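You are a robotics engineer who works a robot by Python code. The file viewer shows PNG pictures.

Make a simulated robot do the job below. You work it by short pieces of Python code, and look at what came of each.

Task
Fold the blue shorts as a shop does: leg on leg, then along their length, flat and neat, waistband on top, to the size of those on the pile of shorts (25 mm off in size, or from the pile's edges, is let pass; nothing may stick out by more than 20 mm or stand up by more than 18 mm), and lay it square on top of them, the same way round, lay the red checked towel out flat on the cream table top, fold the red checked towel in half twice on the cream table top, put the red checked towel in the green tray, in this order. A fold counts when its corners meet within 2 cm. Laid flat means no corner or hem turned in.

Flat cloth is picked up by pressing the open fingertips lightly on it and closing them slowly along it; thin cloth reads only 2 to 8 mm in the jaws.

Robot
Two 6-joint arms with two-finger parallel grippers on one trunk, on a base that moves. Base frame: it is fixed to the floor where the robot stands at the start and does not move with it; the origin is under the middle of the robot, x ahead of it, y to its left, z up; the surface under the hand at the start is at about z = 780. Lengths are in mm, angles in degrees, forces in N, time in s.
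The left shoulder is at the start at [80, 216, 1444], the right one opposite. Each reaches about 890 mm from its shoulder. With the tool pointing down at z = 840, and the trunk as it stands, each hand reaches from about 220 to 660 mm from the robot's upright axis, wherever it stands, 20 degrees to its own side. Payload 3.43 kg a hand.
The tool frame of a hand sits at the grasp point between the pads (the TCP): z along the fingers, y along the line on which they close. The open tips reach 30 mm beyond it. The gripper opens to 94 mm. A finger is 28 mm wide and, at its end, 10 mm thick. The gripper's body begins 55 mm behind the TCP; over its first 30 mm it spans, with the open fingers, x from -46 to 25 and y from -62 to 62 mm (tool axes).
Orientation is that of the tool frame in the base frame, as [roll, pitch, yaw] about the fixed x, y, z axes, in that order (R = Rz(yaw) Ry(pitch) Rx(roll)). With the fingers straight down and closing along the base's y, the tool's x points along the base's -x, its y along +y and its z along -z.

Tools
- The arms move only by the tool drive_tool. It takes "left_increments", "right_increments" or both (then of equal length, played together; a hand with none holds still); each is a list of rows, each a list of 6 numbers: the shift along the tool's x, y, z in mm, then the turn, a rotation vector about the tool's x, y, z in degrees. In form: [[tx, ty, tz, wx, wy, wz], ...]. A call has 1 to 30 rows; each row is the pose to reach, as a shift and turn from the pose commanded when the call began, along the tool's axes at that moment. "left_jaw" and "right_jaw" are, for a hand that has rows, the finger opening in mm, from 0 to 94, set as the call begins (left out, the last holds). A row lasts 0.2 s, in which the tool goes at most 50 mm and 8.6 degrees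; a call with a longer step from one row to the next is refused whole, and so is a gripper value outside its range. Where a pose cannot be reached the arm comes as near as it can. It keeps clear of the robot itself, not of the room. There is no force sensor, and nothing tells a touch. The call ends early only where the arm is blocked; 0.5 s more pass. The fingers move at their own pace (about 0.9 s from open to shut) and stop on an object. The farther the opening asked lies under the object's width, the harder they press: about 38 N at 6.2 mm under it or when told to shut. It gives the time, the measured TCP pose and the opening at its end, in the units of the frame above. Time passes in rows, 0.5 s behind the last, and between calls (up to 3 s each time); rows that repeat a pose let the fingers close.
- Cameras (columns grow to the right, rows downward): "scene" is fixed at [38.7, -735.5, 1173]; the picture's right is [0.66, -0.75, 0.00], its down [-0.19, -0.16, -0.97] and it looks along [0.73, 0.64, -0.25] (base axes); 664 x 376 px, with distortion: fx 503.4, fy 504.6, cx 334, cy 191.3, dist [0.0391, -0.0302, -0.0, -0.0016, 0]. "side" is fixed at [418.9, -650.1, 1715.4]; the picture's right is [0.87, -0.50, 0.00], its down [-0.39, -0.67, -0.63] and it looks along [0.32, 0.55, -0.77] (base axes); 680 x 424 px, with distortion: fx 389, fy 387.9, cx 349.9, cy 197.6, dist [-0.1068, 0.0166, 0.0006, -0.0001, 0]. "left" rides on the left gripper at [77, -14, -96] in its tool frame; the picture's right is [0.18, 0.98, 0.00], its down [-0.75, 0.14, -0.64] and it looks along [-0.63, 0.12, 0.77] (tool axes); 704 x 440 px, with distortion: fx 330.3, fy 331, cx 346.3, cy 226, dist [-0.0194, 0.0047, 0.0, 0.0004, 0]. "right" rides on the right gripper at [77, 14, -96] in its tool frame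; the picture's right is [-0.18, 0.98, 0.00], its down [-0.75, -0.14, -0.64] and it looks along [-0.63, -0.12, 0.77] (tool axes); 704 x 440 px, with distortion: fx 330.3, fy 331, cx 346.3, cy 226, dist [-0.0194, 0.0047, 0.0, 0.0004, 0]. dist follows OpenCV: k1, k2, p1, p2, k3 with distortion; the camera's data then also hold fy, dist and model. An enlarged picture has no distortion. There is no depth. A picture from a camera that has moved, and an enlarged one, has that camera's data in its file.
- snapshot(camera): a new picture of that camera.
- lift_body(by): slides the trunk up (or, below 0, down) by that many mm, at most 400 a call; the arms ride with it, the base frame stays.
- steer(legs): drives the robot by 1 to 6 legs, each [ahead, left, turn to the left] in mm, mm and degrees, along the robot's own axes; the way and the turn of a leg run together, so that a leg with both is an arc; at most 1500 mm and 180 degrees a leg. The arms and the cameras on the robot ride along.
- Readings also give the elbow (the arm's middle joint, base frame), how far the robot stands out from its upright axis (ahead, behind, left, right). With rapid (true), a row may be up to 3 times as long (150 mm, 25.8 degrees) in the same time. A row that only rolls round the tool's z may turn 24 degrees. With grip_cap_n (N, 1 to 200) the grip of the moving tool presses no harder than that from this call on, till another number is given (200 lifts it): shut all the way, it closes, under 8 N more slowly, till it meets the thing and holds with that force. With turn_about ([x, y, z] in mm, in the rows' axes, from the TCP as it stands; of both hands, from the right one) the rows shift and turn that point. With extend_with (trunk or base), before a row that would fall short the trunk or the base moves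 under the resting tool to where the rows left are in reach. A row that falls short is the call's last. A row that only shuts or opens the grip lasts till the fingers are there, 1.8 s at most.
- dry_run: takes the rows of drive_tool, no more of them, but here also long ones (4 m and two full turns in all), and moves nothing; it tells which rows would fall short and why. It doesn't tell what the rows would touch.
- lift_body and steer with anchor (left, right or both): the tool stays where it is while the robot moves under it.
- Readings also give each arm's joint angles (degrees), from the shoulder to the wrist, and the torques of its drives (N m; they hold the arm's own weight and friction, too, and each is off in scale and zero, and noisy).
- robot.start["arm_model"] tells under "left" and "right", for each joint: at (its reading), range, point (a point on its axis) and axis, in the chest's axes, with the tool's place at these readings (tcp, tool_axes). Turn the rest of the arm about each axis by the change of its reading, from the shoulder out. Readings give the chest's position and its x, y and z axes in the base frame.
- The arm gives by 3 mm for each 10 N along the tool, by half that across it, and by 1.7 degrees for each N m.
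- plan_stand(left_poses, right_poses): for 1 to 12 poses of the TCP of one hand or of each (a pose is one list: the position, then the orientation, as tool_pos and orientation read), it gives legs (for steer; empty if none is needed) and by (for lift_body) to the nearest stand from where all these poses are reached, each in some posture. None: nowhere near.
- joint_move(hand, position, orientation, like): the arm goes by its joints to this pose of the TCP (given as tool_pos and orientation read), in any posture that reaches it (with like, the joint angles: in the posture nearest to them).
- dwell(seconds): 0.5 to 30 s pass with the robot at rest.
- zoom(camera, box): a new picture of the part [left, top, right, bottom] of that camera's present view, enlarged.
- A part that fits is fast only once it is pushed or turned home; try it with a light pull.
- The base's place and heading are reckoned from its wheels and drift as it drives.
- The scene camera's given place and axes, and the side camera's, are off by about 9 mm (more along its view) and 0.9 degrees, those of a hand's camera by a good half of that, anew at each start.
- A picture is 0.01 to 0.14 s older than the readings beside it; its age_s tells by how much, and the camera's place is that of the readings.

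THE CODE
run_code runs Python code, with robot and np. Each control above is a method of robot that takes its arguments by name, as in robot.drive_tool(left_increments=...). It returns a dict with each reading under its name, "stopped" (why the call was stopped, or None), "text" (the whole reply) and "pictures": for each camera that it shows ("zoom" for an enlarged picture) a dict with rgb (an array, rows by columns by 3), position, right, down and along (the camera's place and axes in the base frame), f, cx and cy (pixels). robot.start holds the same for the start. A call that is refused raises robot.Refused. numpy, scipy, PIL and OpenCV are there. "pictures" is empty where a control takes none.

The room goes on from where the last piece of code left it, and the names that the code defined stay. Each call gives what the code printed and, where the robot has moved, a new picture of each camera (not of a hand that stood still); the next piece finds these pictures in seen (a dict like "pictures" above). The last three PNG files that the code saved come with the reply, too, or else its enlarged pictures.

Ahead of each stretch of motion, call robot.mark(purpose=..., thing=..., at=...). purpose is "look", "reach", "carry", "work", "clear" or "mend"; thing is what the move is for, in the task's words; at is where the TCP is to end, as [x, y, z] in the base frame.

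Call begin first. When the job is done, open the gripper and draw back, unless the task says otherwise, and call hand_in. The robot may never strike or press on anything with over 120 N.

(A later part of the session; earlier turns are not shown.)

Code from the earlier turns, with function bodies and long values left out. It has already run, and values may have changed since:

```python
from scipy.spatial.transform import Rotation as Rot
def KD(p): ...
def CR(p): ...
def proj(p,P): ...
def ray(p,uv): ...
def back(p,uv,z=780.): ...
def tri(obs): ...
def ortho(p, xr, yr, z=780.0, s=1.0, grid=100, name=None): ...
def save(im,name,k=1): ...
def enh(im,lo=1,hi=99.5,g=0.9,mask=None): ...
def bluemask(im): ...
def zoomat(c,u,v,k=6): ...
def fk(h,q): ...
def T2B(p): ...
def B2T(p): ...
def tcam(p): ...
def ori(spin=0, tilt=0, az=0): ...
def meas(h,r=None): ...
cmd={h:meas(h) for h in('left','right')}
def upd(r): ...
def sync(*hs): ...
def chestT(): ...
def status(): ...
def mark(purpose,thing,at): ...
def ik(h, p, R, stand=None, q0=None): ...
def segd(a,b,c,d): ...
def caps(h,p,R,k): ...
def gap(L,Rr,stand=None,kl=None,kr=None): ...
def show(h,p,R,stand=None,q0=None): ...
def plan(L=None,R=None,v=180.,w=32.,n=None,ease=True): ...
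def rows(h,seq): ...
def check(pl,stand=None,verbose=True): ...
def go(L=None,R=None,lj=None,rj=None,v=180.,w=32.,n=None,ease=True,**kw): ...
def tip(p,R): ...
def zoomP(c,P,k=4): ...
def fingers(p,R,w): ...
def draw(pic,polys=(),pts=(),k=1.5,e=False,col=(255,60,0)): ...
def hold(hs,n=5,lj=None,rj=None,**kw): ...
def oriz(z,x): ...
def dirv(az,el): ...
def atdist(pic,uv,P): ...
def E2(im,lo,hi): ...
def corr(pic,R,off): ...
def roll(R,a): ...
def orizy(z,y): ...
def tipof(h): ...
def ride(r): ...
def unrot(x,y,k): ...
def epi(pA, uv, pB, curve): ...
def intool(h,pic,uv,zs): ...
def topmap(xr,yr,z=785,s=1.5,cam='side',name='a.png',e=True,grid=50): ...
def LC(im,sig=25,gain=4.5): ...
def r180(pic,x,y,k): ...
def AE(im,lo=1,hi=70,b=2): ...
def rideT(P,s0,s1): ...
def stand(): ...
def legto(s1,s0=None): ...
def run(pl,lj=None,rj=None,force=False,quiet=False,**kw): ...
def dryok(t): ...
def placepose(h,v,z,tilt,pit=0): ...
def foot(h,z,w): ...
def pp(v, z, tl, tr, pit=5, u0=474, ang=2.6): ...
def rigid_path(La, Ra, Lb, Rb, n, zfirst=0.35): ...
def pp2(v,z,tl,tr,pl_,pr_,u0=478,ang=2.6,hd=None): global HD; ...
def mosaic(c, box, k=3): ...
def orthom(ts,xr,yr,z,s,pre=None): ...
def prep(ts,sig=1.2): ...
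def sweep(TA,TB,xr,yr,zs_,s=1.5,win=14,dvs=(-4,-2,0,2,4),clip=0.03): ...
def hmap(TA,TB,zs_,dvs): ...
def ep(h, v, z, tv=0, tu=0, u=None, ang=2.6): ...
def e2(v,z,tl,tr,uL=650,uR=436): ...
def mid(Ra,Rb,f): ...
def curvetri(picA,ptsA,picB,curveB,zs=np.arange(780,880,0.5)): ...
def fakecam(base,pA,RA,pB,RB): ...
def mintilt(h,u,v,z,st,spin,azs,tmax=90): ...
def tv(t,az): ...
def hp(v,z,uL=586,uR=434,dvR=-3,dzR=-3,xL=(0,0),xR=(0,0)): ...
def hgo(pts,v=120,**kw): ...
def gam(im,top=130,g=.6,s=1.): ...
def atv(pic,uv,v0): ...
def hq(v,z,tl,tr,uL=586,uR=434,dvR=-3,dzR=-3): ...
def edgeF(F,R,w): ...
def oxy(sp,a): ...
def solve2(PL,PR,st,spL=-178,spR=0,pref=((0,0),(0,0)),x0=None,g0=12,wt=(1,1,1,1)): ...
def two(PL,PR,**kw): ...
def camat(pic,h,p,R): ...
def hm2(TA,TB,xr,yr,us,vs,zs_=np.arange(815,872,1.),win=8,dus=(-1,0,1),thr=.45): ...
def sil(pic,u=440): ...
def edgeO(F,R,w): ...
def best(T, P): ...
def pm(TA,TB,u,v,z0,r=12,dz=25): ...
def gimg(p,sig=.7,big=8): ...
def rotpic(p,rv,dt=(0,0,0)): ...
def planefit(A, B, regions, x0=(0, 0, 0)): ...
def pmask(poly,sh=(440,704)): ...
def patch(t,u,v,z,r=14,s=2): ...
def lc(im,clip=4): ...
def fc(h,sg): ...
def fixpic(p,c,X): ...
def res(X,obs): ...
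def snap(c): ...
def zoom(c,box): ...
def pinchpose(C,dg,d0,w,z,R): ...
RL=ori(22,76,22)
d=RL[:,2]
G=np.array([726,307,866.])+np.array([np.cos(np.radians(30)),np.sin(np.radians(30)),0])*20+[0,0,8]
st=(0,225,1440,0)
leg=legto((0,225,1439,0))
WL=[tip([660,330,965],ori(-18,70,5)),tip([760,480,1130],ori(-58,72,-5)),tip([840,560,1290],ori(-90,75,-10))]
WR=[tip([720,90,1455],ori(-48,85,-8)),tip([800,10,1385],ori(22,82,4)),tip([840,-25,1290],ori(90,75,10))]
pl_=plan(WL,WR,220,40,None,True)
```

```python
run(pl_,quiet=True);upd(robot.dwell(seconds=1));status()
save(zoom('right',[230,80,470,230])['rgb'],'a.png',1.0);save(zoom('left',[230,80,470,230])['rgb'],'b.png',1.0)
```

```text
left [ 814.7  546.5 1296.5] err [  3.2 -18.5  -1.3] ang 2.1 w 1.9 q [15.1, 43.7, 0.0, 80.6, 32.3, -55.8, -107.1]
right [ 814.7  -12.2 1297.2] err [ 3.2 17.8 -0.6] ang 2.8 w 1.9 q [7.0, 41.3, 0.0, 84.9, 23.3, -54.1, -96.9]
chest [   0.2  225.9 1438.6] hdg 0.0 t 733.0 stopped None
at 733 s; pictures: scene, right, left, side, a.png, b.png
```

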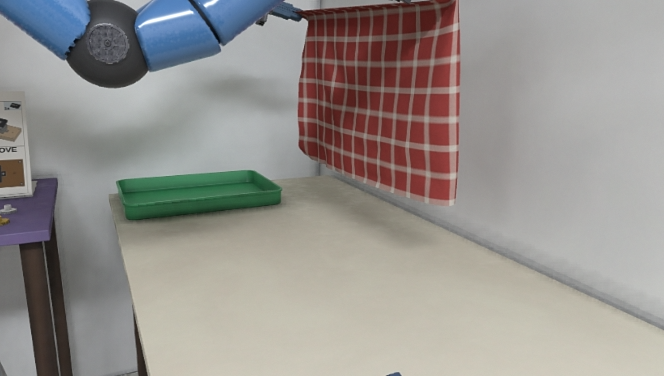

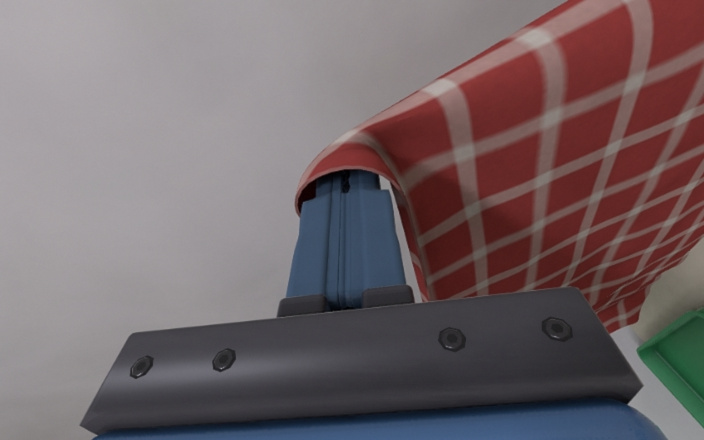

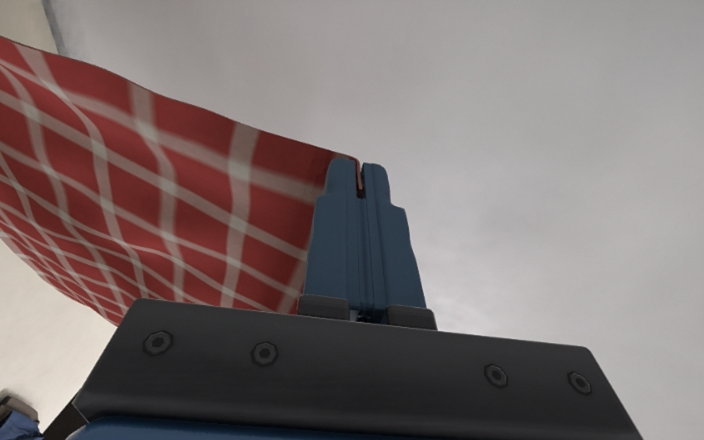

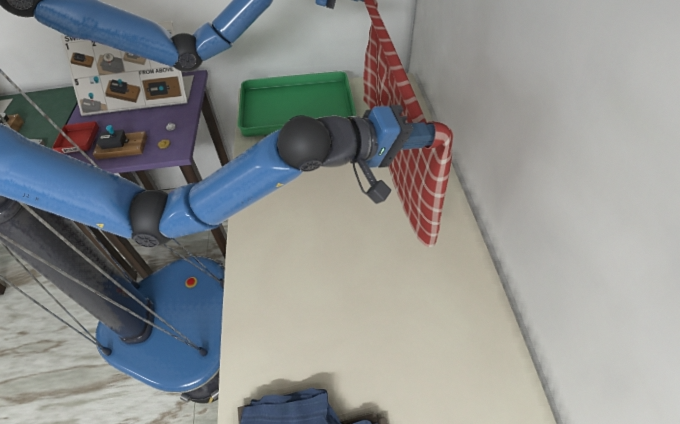

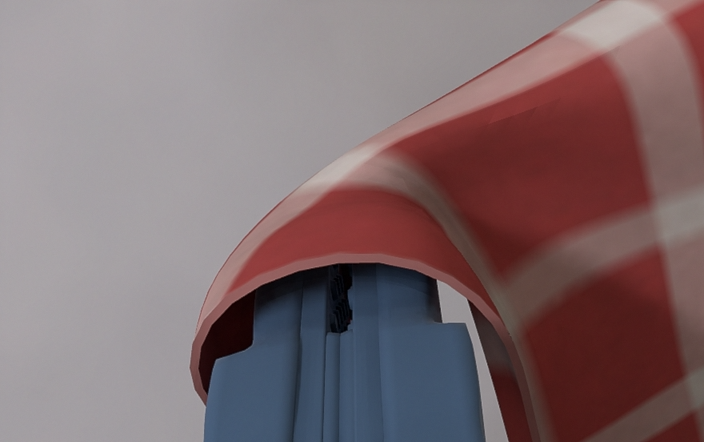

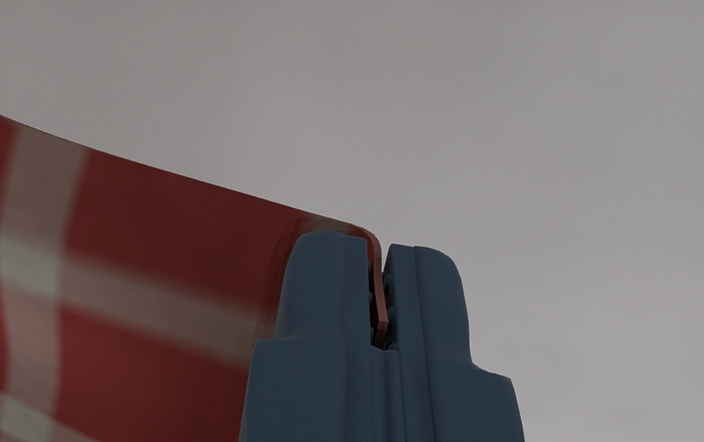

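```python
WL=[tip([840,535,1285],ori(-90,73,-10)),tip([840,535,1265],ori(-90,60,-10)),tip([840,540,1240],ori(-90,48,-12))]
WR=[tip([840,10,1285],ori(90,72,12)),tip([840,15,1265],ori(100,50,25)),tip([840,10,1240],ori(110,30,35))]
for w_ in WR: show('right',*w_)
mark('mend','red checked towel',WR[-1][0])
go(L=WL,R=WR,v=120,w=32)
save(zoom('right',[230,80,470,230])['rgb'],'a.png',1.0);save(zoomP('side',tipof('right'),5)['rgb'],'b.png',1.0)
```

```text
right [ 812.    4. 1294.] q [  5.  42.   0.  86.  19. -58. -94.] margin 57(j6) D 549 elbow z 1193 OK
right [ 819.    5. 1284.] q [   7.   56.    0.   69.   24.  -81. -101.] margin 34(j6) D 602 elbow z 1264 OK
right [ 828.    1. 1266.] q [   6.   73.    0.   38.   19.  -87. -113.] margin 28(j6) D 667 elbow z 1366 OK
left rows 10 margin 37 (j6 row 9) Dmax 606 elbow zmin 1200 dq 3 q end [ 13.  55.   0.  68.  19. -78. -99.]
right rows 10 margin 27 (j6 row 8) Dmax 667 elbow zmin 1190 dq 9 q end [   6.   73.    0.   38.   19.  -87. -113.]
arm gap 301 row 0
left [ 820.4  538.4 1260.7] err [ 2.2 -6.2  0.6] ang 0.7 w 1.9 q [12.4, 54.5, 0.0, 68.0, 18.9, -77.7, -99.5]
right [ 829.7    7.6 1263.9] err [ 2.   6.2 -2.1] ang 1.0 w 2.0 q [5.7, 72.8, 0.0, 37.0, 20.0, -86.3, -113.0]
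chest [   0.2  226.  1438.6] hdg 0.0 t 735.5 stopped None
at 737 s; pictures: scene, right, left, side, a.png, b.png
```

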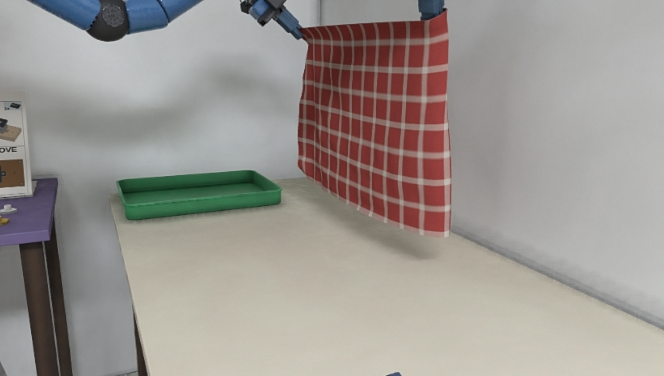

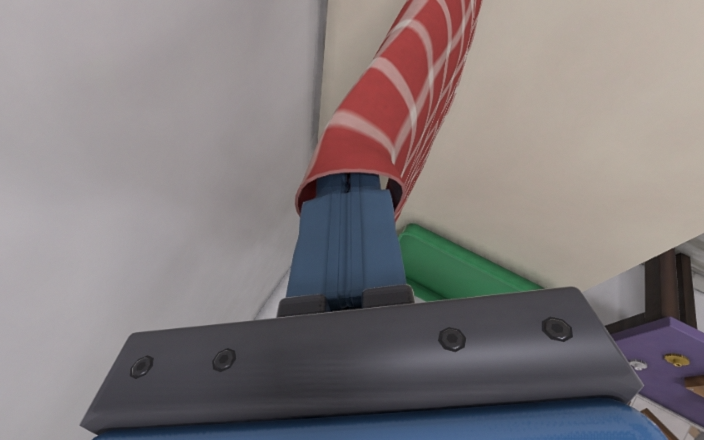

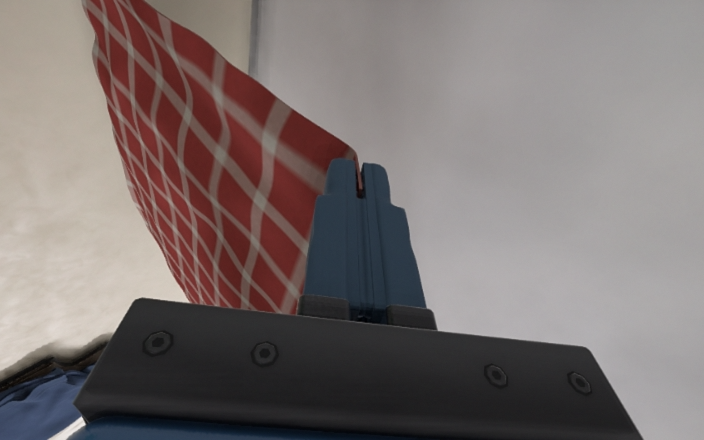

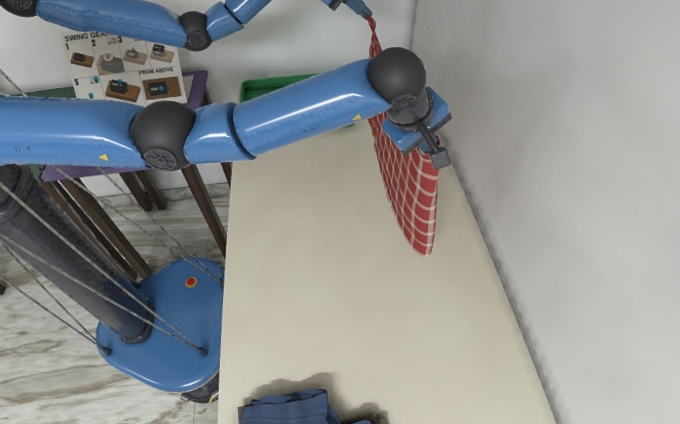

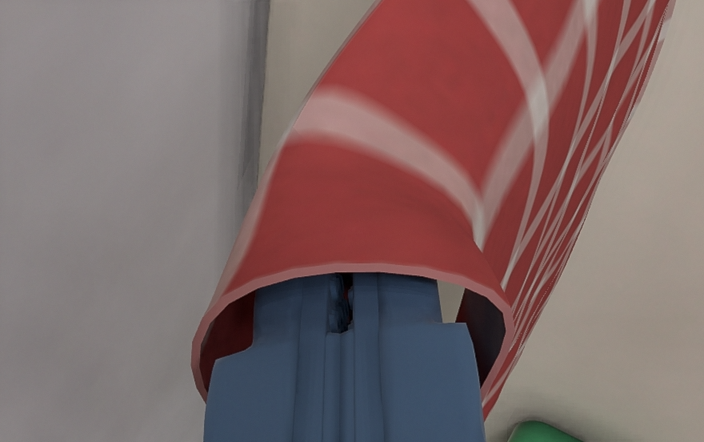

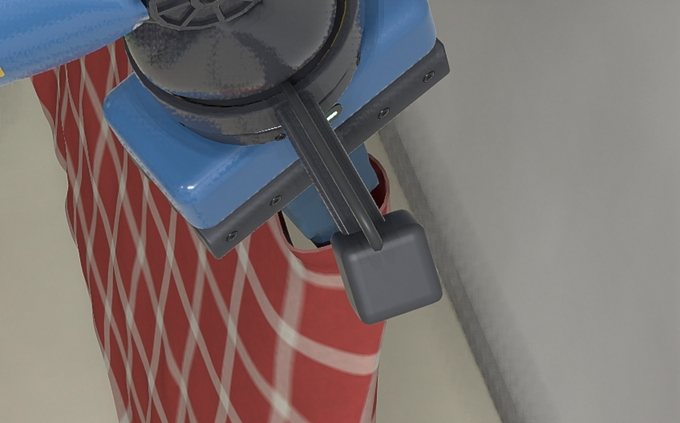

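```python
p0,R0c=cmd['right'];ang=np.cumsum([10,16]+[20]*11+[18,12]);print(ang[-1])
plr={'right':[(p0,R0c@Rot.from_euler('z',a_,degrees=True).as_matrix()) for a_ in ang]}
run(plr)
save(zoom('right',[230,80,470,230])['rgb'],'a.png',1.0);save(zoomP('scene',tipof('right')-[0,0,40],5)['rgb'],'b.png',1.0)
```

```text
276
right rows 15 margin 9 (j7 row 14) Dmax 667 elbow zmin 1366 dq 20 q end [  6.  73.   0.  38.  19. -87. 163.]
arm gap 301 row 0
right hand would fall short: row 10, 11, 12, 13, 14, 15 (row 10: joint 6 at its end (1 is at the shoulder); short by 1.0 mm and 114.0 degrees; another posture of the arm reaches the last pose; with extend_with the robot looks for a place from which the rows are in reach)
Traceback (most recent call last):
  File "code357", line 3, in <module>
    run(plr)
    ~~~^^^^^
  File "code121", line 9, in run
    print(d['text']);raise RuntimeError('dry run fails')
                     ^^^^^^^^^^^^^^^^^^^^^^^^^^^^^^^^^^^
RuntimeError: dry run fails
at 737 s; pictures: scene, side
```

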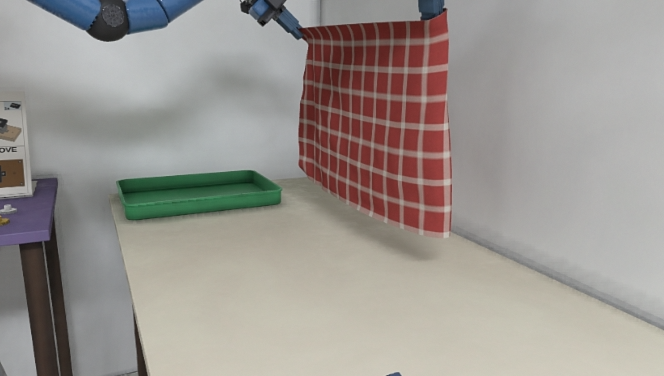

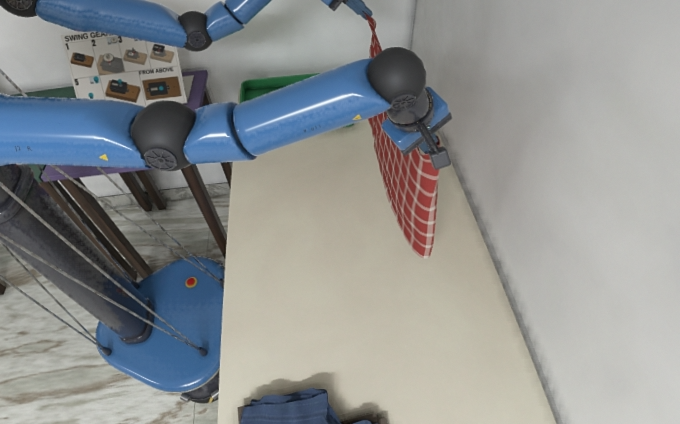

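```python
rw=[[0,0,0,0,0,float(a_)] for a_ in ang]
d=robot.dry_run(right_increments=rw);print(d['text'][:300])
if dryok(d['text']) or 'short' not in d['text']:
    r=upd(robot.drive_tool(right_increments=rw));cmd['right']=plr['right'][-1];status()
    save(zoom('right',[230,80,470,230])['rgb'],'a.png',1.0);save(zoomP('scene',tipof('right')-[0,0,40],5)['rgb'],'b.png',1.0)
```

```text
every row is in reach
left [ 819.5  543.1 1260.2] err [ 1.4 -1.6  0.1] ang 0.4 w 1.9 q [12.6, 54.4, 0.0, 68.0, 18.3, -77.5, -99.3]
right [ 829.9    0.7 1263.2] err [ 2.1 -0.7 -2.8] ang 0.3 w 1.9 q [6.0, 72.9, 0.0, 37.0, 19.3, -86.3, 162.9]
chest [   0.3  225.9 1438.6] hdg 0.0 t 740.7 stopped None
at 742 s; pictures: scene, right, left, side, a.png, b.png
```

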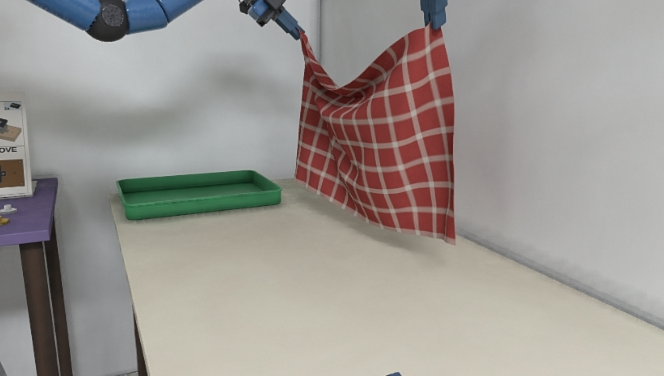

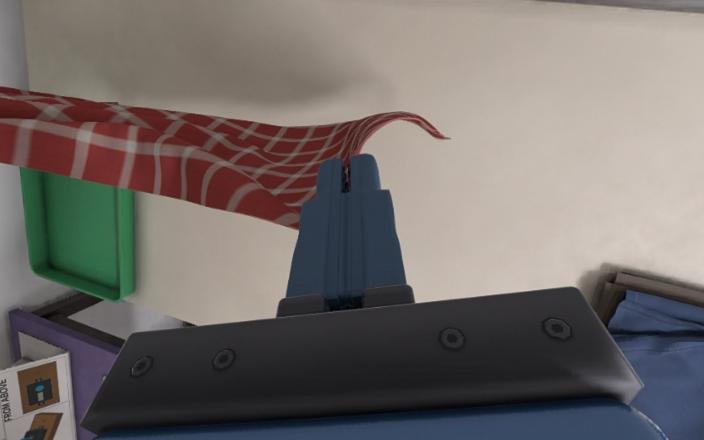

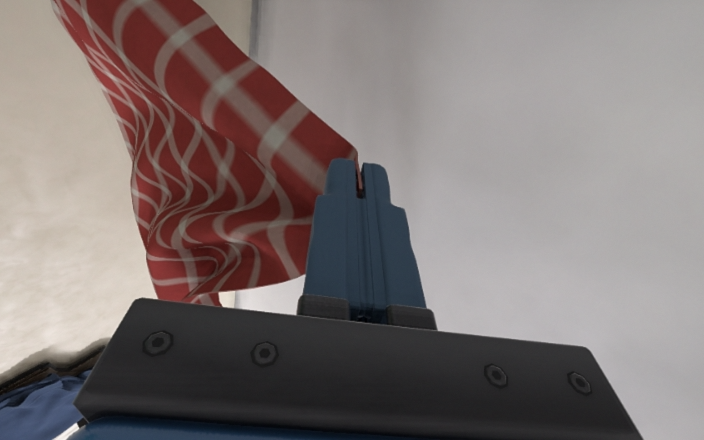

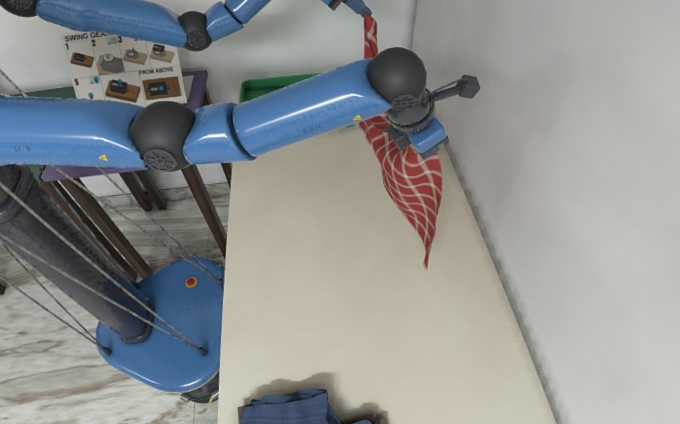

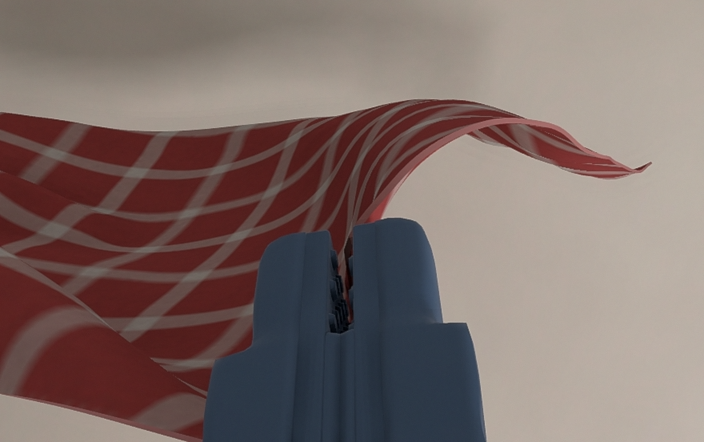

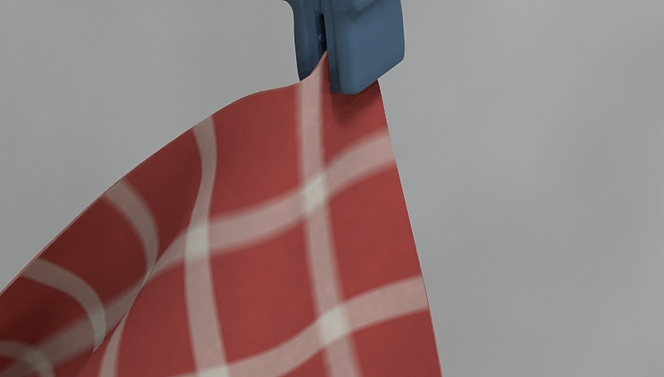

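```python
def rspin(P,tl,az,q7=160,st=None):
    sp=-170
    for i in range(4):
        k=ik('right',*tip(P,ori(sp,tl,az)),st,[6,50,0,60,20,-80,160]);sp+=(k['q'][6]-q7+180)%360-180
    return tip(P,ori(sp,tl,az)),sp
for P,tl,az in[([850,-25,1230],36,38),([780,-25,1120],38,40),([620,-25,930],40,42),([430,-25,790],42,42)]:
    w_,sp=rspin(P,tl,az);print(round(sp));show('right',*w_,q0=[6,50,0,60,20,-80,160])
mark('work','red checked towel',tip([850,565,1230],ori(-90,48,-12))[0])
go(L=[tip([850,565,1230],ori(-90,48,-12))],R=[rspin([850,-25,1230],36,38)[0]],v=50)
upd(robot.dwell(seconds=1))
pc=snap('scene');ps=snap('side');save(zoom('scene',[270,0,500,270])['rgb'],'a.png',1.5)
```

```text
-168
right [ 836.  -36. 1254.] q [ 10.  73.   0.  34.  26. -82. 160.] margin 12(j7) D 672 elbow z 1366 OK
-168
right [ 766.  -37. 1144.] q [ 12.  48.   0.  64.  29. -86. 160.] margin 12(j7) D 618 elbow z 1223 OK
-179
right [606. -38. 953.] q [ 18.  15.   0.  84.  35. -78. 160.] margin 12(j7) D 556 elbow z 1098 OK
-205
right [415. -38. 812.] q [ 31. -10.   0.  87.  43. -69. 160.] margin 12(j7) D 547 elbow z 1076 OK
left rows 5 margin 38 (j6 row 0) Dmax 622 elbow zmin 1260 dq 2 q end [  15.   57.    0.   62.   20.  -74. -102.]
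right rows 5 margin 9 (j7 row 0) Dmax 672 elbow zmin 1364 dq 2 q end [ 10.  73.   0.  34.  26. -82. 160.]
arm gap 301 row 0
left [ 827.6  568.5 1251.8] err [-0.6 -1.1  1.7] ang 0.4 w 1.9 q [14.7, 56.2, 0.0, 62.4, 20.1, -74.3, -102.3]
right [ 838.6  -36.6 1252. ] err [ 2.5 -0.8 -2.3] ang 0.3 w 1.9 q [10.5, 73.1, 0.0, 32.4, 26.7, -80.9, 159.3]
chest [   0.3  226.  1438.6] hdg 0.0 t 744.8 stopped None
at 746 s; pictures: scene, right, left, side, a.png
```

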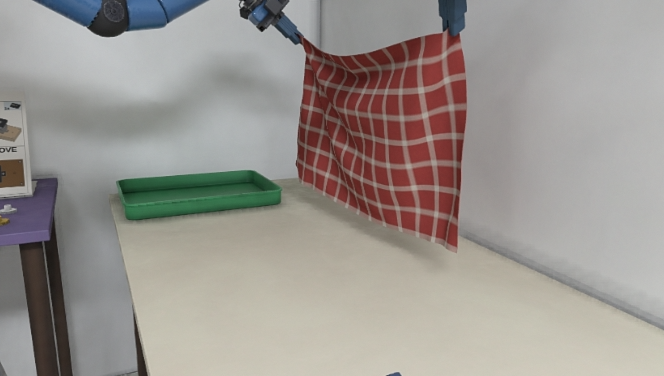

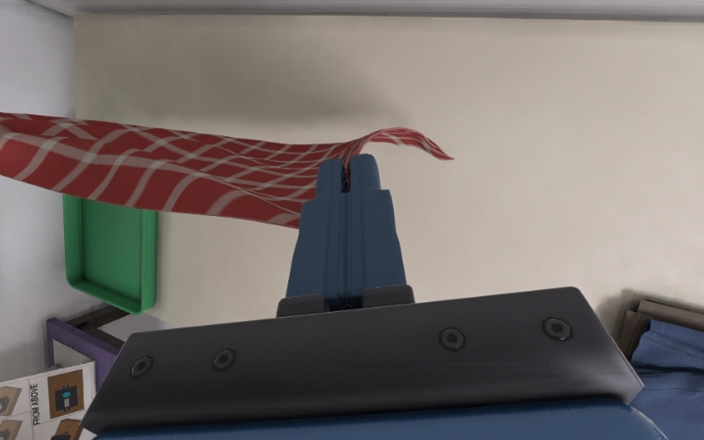

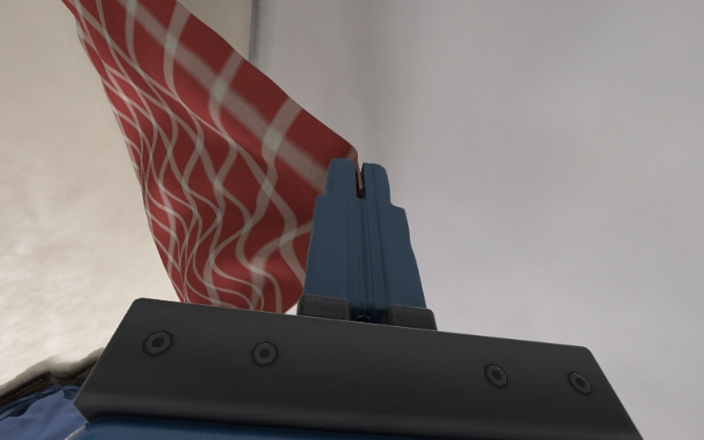

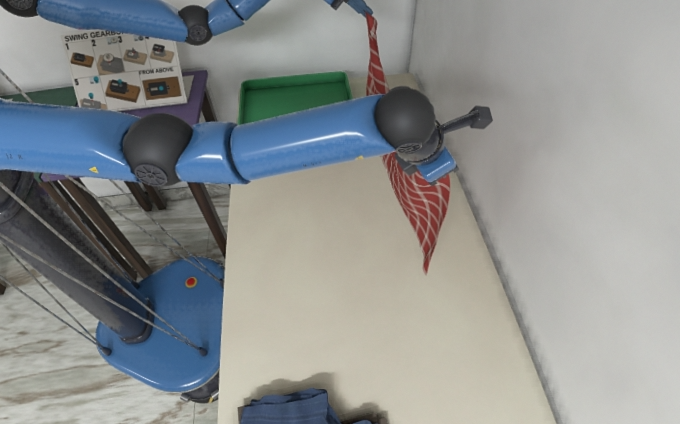

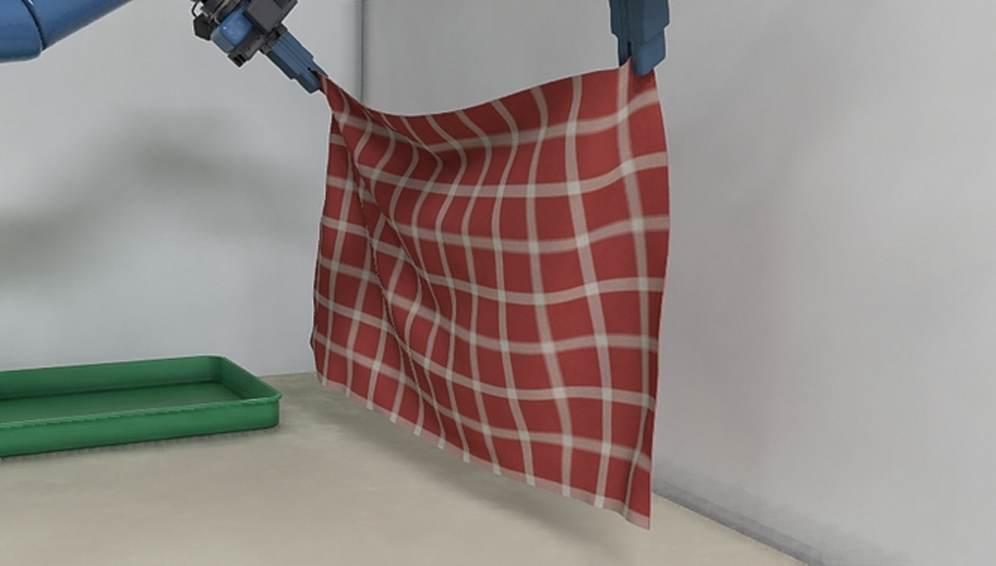

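```python
print(tri([(pc,(457,252)),(ps,(425,274)),(snap('right'),(453,158))]))
go(L=[tip([850,569,1230],ori(-90,48,-12))],R=[rspin([850,-32,1230],36,38)[0]],v=30)
pc=snap('scene');ps=snap('side');save(zoom('scene',[270,0,500,270])['rgb'],'a.png',1.5)
```

```text
(array([875. , -46.9, 860.5]), [2.1, 3.5, 2.2])
left rows 3 margin 41 (j6 row 0) Dmax 623 elbow zmin 1270 dq 1 q end [  15.   57.    0.   61.   21.  -74. -103.]
right rows 3 margin 12 (j7 row 1) Dmax 673 elbow zmin 1367 dq 1 q end [ 11.  73.   0.  33.  27. -81. 160.]
arm gap 301 row 0
left [ 829.3  572.6 1250.6] err [ 1.1 -1.   0.5] ang 0.4 w 1.9 q [15.0, 56.5, 0.0, 61.8, 20.4, -74.3, -102.7]
right [ 837.4  -44.1 1253.6] err [ 1.3 -1.3 -0.7] ang 0.2 w 1.9 q [11.0, 73.7, 0.0, 31.1, 26.7, -80.5, 159.5]
chest [   0.4  226.  1438.6] hdg 0.0 t 747.4 stopped None
at 748 s; pictures: scene, right, left, side, a.png
```

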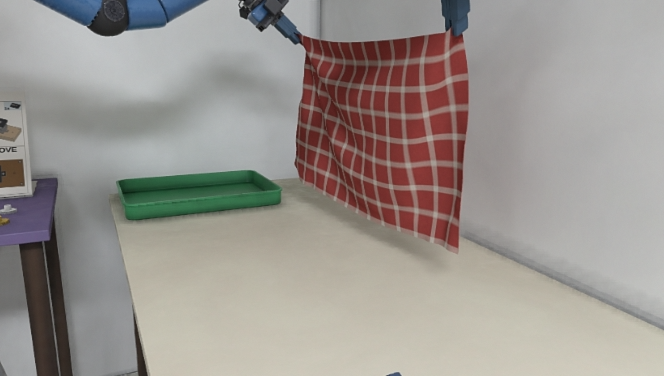

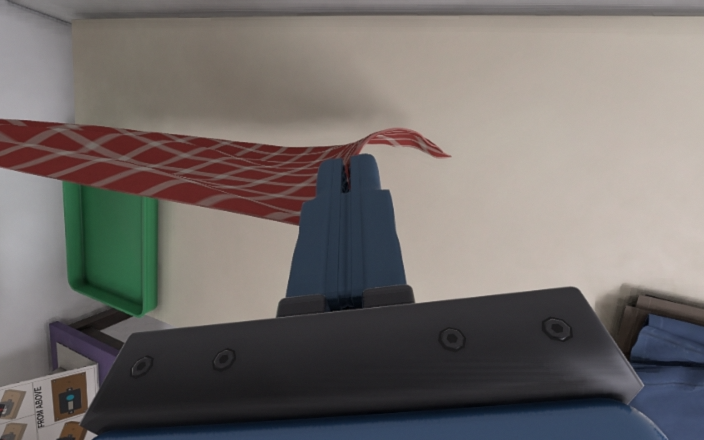

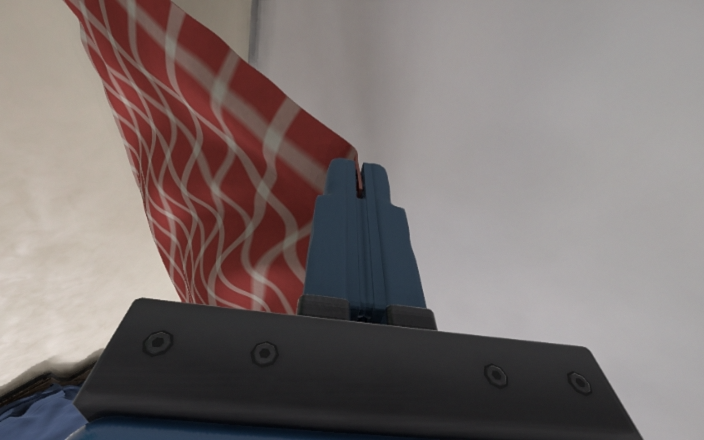

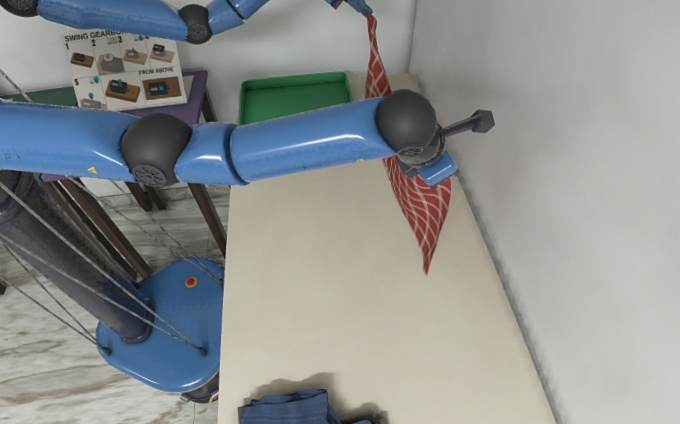

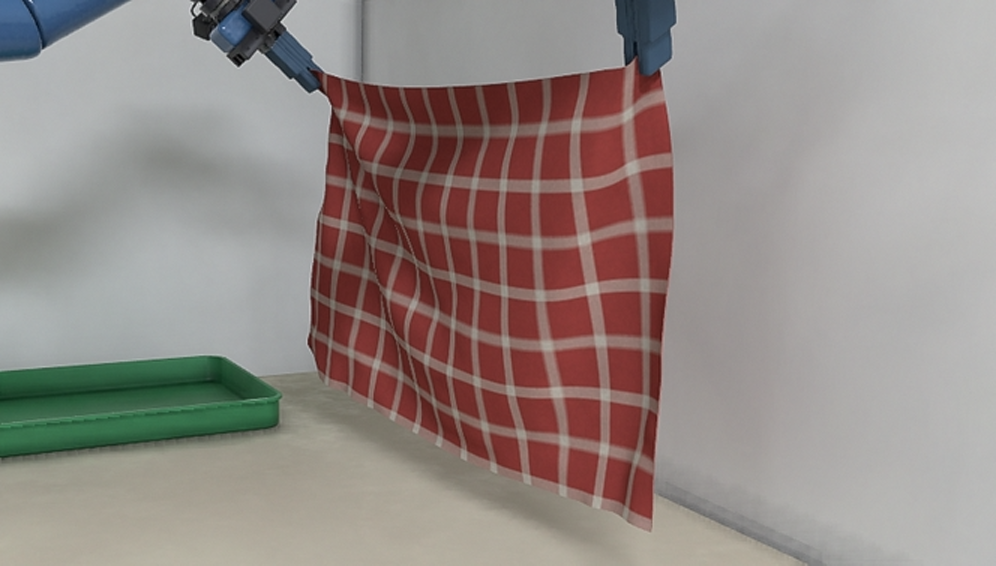

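```python
path=[(850,1180),(800,1115),(700,1012),(590,908),(495,828),(445,797),(428,790)]
WL=[tip([u,569,z],ori(-90,48,-12)) for u,z in path]
WR=[rspin([u,-32-i*.6,z],36+i,38+.6*i)[0] for i,(u,z) in enumerate(path)]
mark('carry','red checked towel',WL[-1][0])
go(L=WL,R=WR,v=150)
topmap((330,900),(-130,660),z=781,s=1.5,name='a.png',e=False,grid=50)
save(np.hstack([zoom('left',[200,60,520,260])['rgb'],zoom('right',[200,60,520,260])['rgb']]),'b.png')
```

```text
left rows 23 margin 15 (j7 row 22) Dmax 629 elbow zmin 1074 dq 6 q end [  43.  -14.    0.   86.   50.  -52. -157.]
right rows 23 margin 11 (j7 row 12) Dmax 676 elbow zmin 1075 dq 12 q end [ 33. -10.   0.  86.  43. -70. 160.]
arm gap 254 row 22
left [406.6 572.8 810.7] err [ 0.4 -0.8  0.6] ang 0.2 w 1.9 q [42.3, -14.0, 0.0, 86.7, 49.7, -52.2, -156.8]
right [416.4 -50.3 812.9] err [ 3.5 -1.3  0.6] ang 0.4 w 1.9 q [33.2, -9.3, 0.0, 85.6, 43.8, -69.3, 159.6]
chest [   0.3  226.3 1438.7] hdg 0.0 t 753.1 stopped None
at 753 s; pictures: scene, right, left, side, a.png, b.png
```

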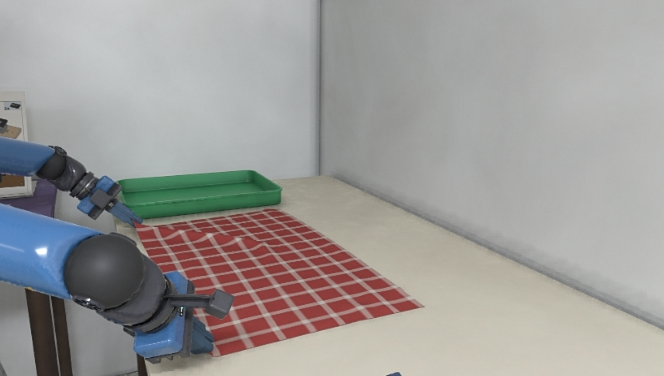

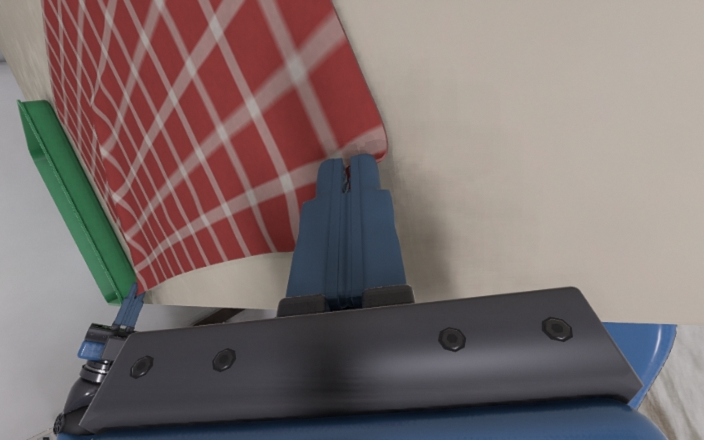

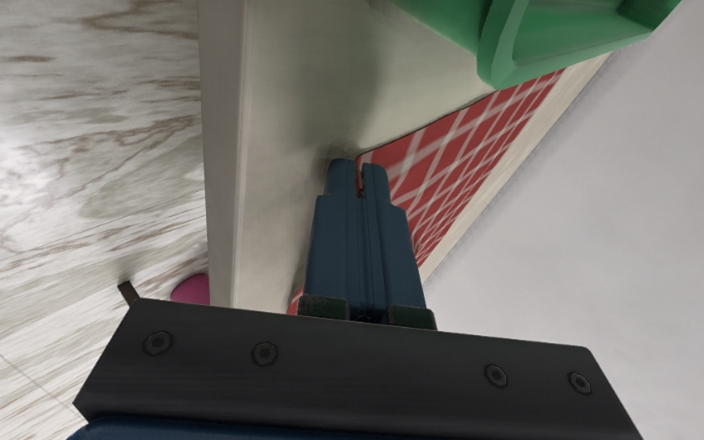

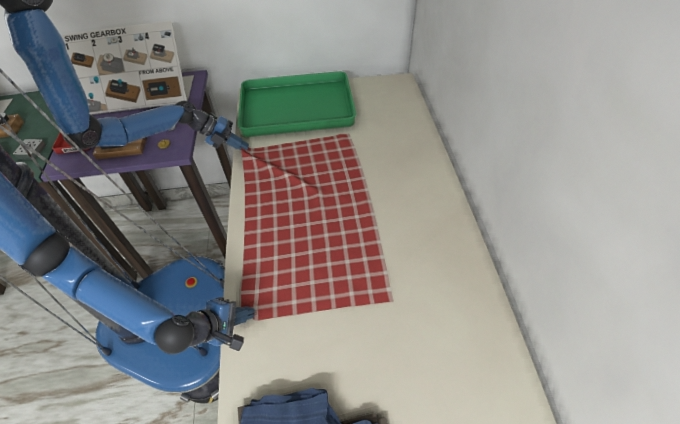

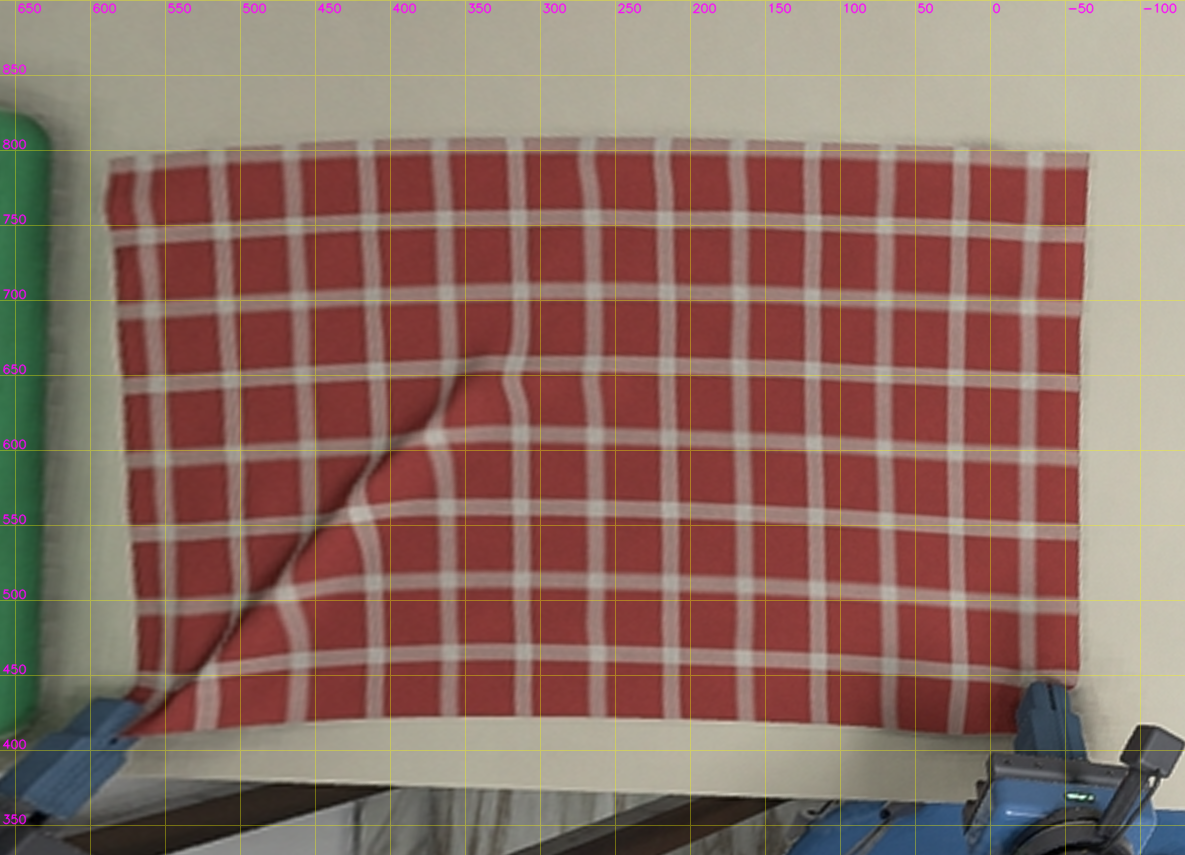

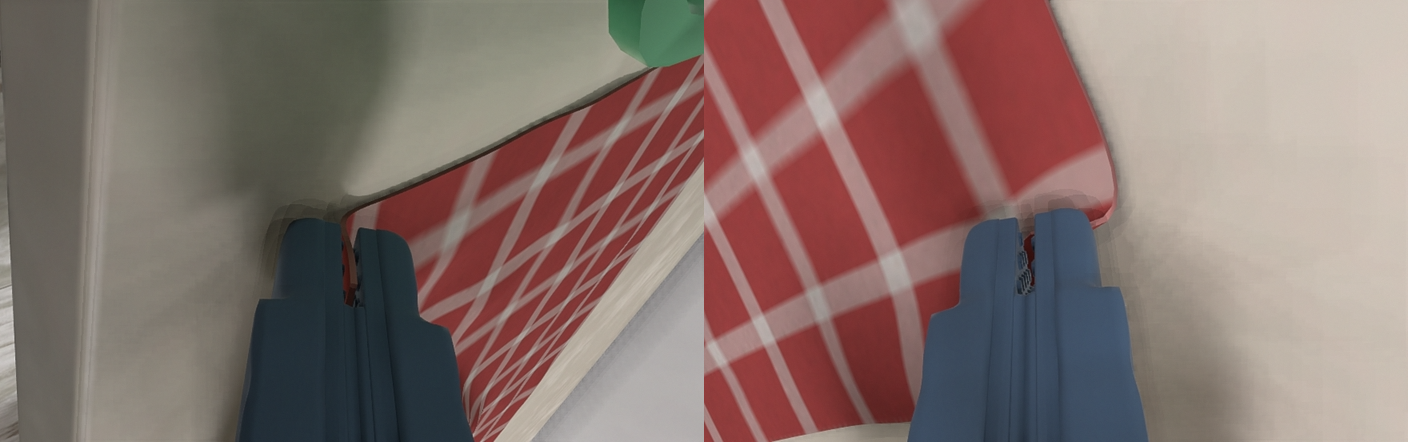

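```python
WL=[tip([430,574,789],ori(-70,50,14))]
show('left',*WL[0])
mark('work','red checked towel',WL[0][0])
go(L=WL,v=30,w=30)
topmap((330,900),(-130,660),z=781,s=1.5,name='a.png',e=False,grid=50)
save(zoom('left',[200,60,520,260])['rgb'],'b.png')
```

```text
left [408. 568. 808.] q [  27.  -20.    0.   89.   26.  -22. -117.] margin 46(j2) D 536 elbow z 1085 OK
left rows 5 margin 18 (j7 row 0) Dmax 544 elbow zmin 1079 dq 13 q end [  27.  -20.    0.   89.   26.  -22. -117.]
arm gap 247 row 1
left hand would fall short: row 2, 3, 4, 5 (row 2: the arm would meet the robot's body; short by 2.0 mm and 8.0 degrees; another posture of the arm reaches the last pose; with extend_with the robot looks for a place from which the rows are in reach)
Traceback (most recent call last):
  File "code362", line 4, in <module>
    go(L=WL,v=30,w=30)
    ~~^^^^^^^^^^^^^^^^
  File "code10", line 106, in go
    return run(plan(L,R,v,w,n,ease),lj,rj,**kw)
  File "code121", line 9, in run
    print(d['text']);raise RuntimeError('dry run fails')
                     ^^^^^^^^^^^^^^^^^^^^^^^^^^^^^^^^^^^
RuntimeError: dry run fails
at 753 s; pictures: scene, side
```

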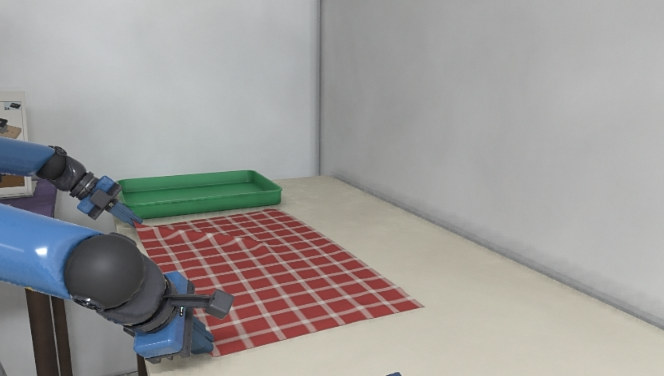

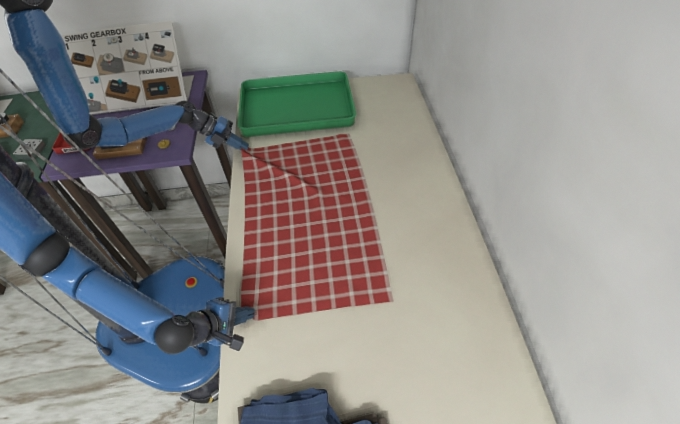

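```python
tl,tr=tipof('left'),tipof('right');RRc=cmd['right'][1]
WL=[tip(tl+[-3,1,3],ori(-90,46,-12)),tip(tl+[-20,10,8],ori(-90,39,-12)),tip(tl+[-28,12,35],ori(-88,32,-10)),tip([440,560,880],ori(-70,22,0))]
WR=[tip(tr+[-2,-2,3],RRc),tip(tr+[-18,-18,9],ori(-205,38,40)),tip(tr+[-24,-26,36],ori(-202,32,35)),tip([440,-40,890],ori(-170,22,15))]
pl_=plan(WL,WR,90,32,None,True);print(check(pl_));print(robot.dry_run(left_increments=rows('left',pl_['left']),right_increments=rows('right',pl_['right']))['text'])
mark('clear','red checked towel',WL[-1][0])
pl_={h:[cmd[h]]+pl_[h] for h in pl_}
run(pl_,lj=14,rj=16,quiet=True);status()
topmap((330,900),(-130,660),z=781,s=1.5,name='a.png',e=False,grid=50)
save(zoom('scene',[110,190,450,376])['rgb'],'b.png',1.6)
```

```text
left rows 10 margin 20 (j7 row 0) Dmax 536 elbow zmin 1075 dq 8 q end [ 23.  -9.   0. 110.   9. -80. -93.]
right rows 10 margin 8 (j7 row 3) Dmax 542 elbow zmin 1076 dq 6 q end [ 15. -11.   0. 113.  11. -83. 156.]
arm gap 236 row 3
True
left hand would fall short: row 2, 3, 4, 5, 6, 7, 8, 9 (row 2: the arm would meet the robot's body; short by 16.0 mm and 6.0 degrees; another posture of the arm reaches the last pose; with extend_with the robot looks for a place from which the rows are in reach)
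left hand would fall short: row 3, 4, 5, 6, 7, 8, 9, 10 (row 3: the arm would meet the robot's body; short by 16.0 mm and 6.0 degrees; another posture of the arm reaches the last pose; with extend_with the robot looks for a place from which the rows are in reach)
Traceback (most recent call last):
  File "code363", line 7, in <module>
    run(pl_,lj=14,rj=16,quiet=True);status()
    ~~~^^^^^^^^^^^^^^^^^^^^^^^^^^^^
  File "code121", line 9, in run
    print(d['text']);raise RuntimeError('dry run fails')
                     ^^^^^^^^^^^^^^^^^^^^^^^^^^^^^^^^^^^
RuntimeError: dry run fails
at 753 s; pictures: scene, side
```

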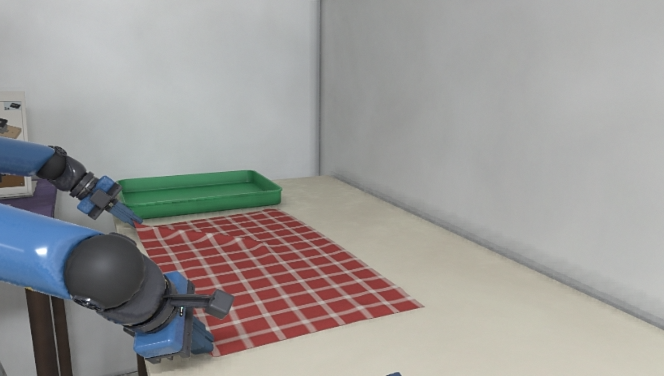

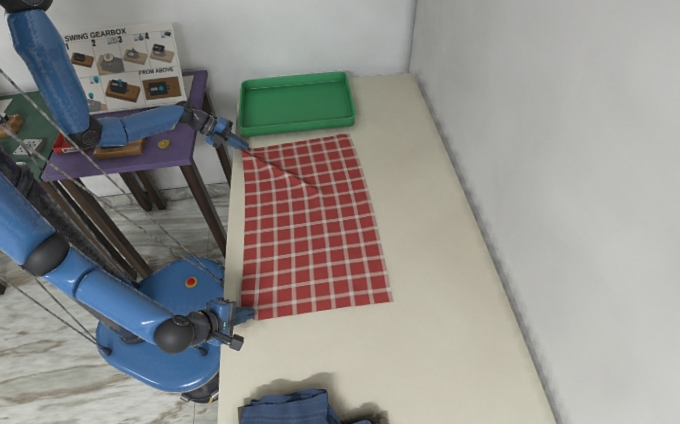

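```python
tl,tr=tipof('left'),tipof('right')
mark('clear','red checked towel',cmd['left'][0]+[-32,0,4])
run({'left':[tip(tl+[0,0,4],cmd['left'][1])]*2,'right':[tip(tr+[0,0,4],cmd['right'][1])]*2},lj=14,rj=18,quiet=True)
ride(robot.steer(legs=[[-32,-4,0]]));sync();status()
topmap((330,900),(-130,660),z=781,s=1.5,name='a.png',e=False,grid=50)
save(np.hstack([zoom('left',[200,60,520,260])['rgb'],zoom('right',[200,60,520,260])['rgb']]),'b.png')
```

```text
left [372.5 566.7 817.1] err [0. 0. 0.] ang 0.0 w 13.9 q [41.9, -14.3, 0.0, 87.8, 49.1, -52.5, -155.7]
right [378.6 -56.2 817.2] err [0. 0. 0.] ang 0.0 w 17.8 q [33.4, -9.7, 0.0, 87.0, 42.8, -70.8, 160.7]
chest [ -37.4  220.2 1439.5] hdg 0.1 t 756.1 stopped None
at 756 s; pictures: scene, right, left, side, a.png, b.png
```

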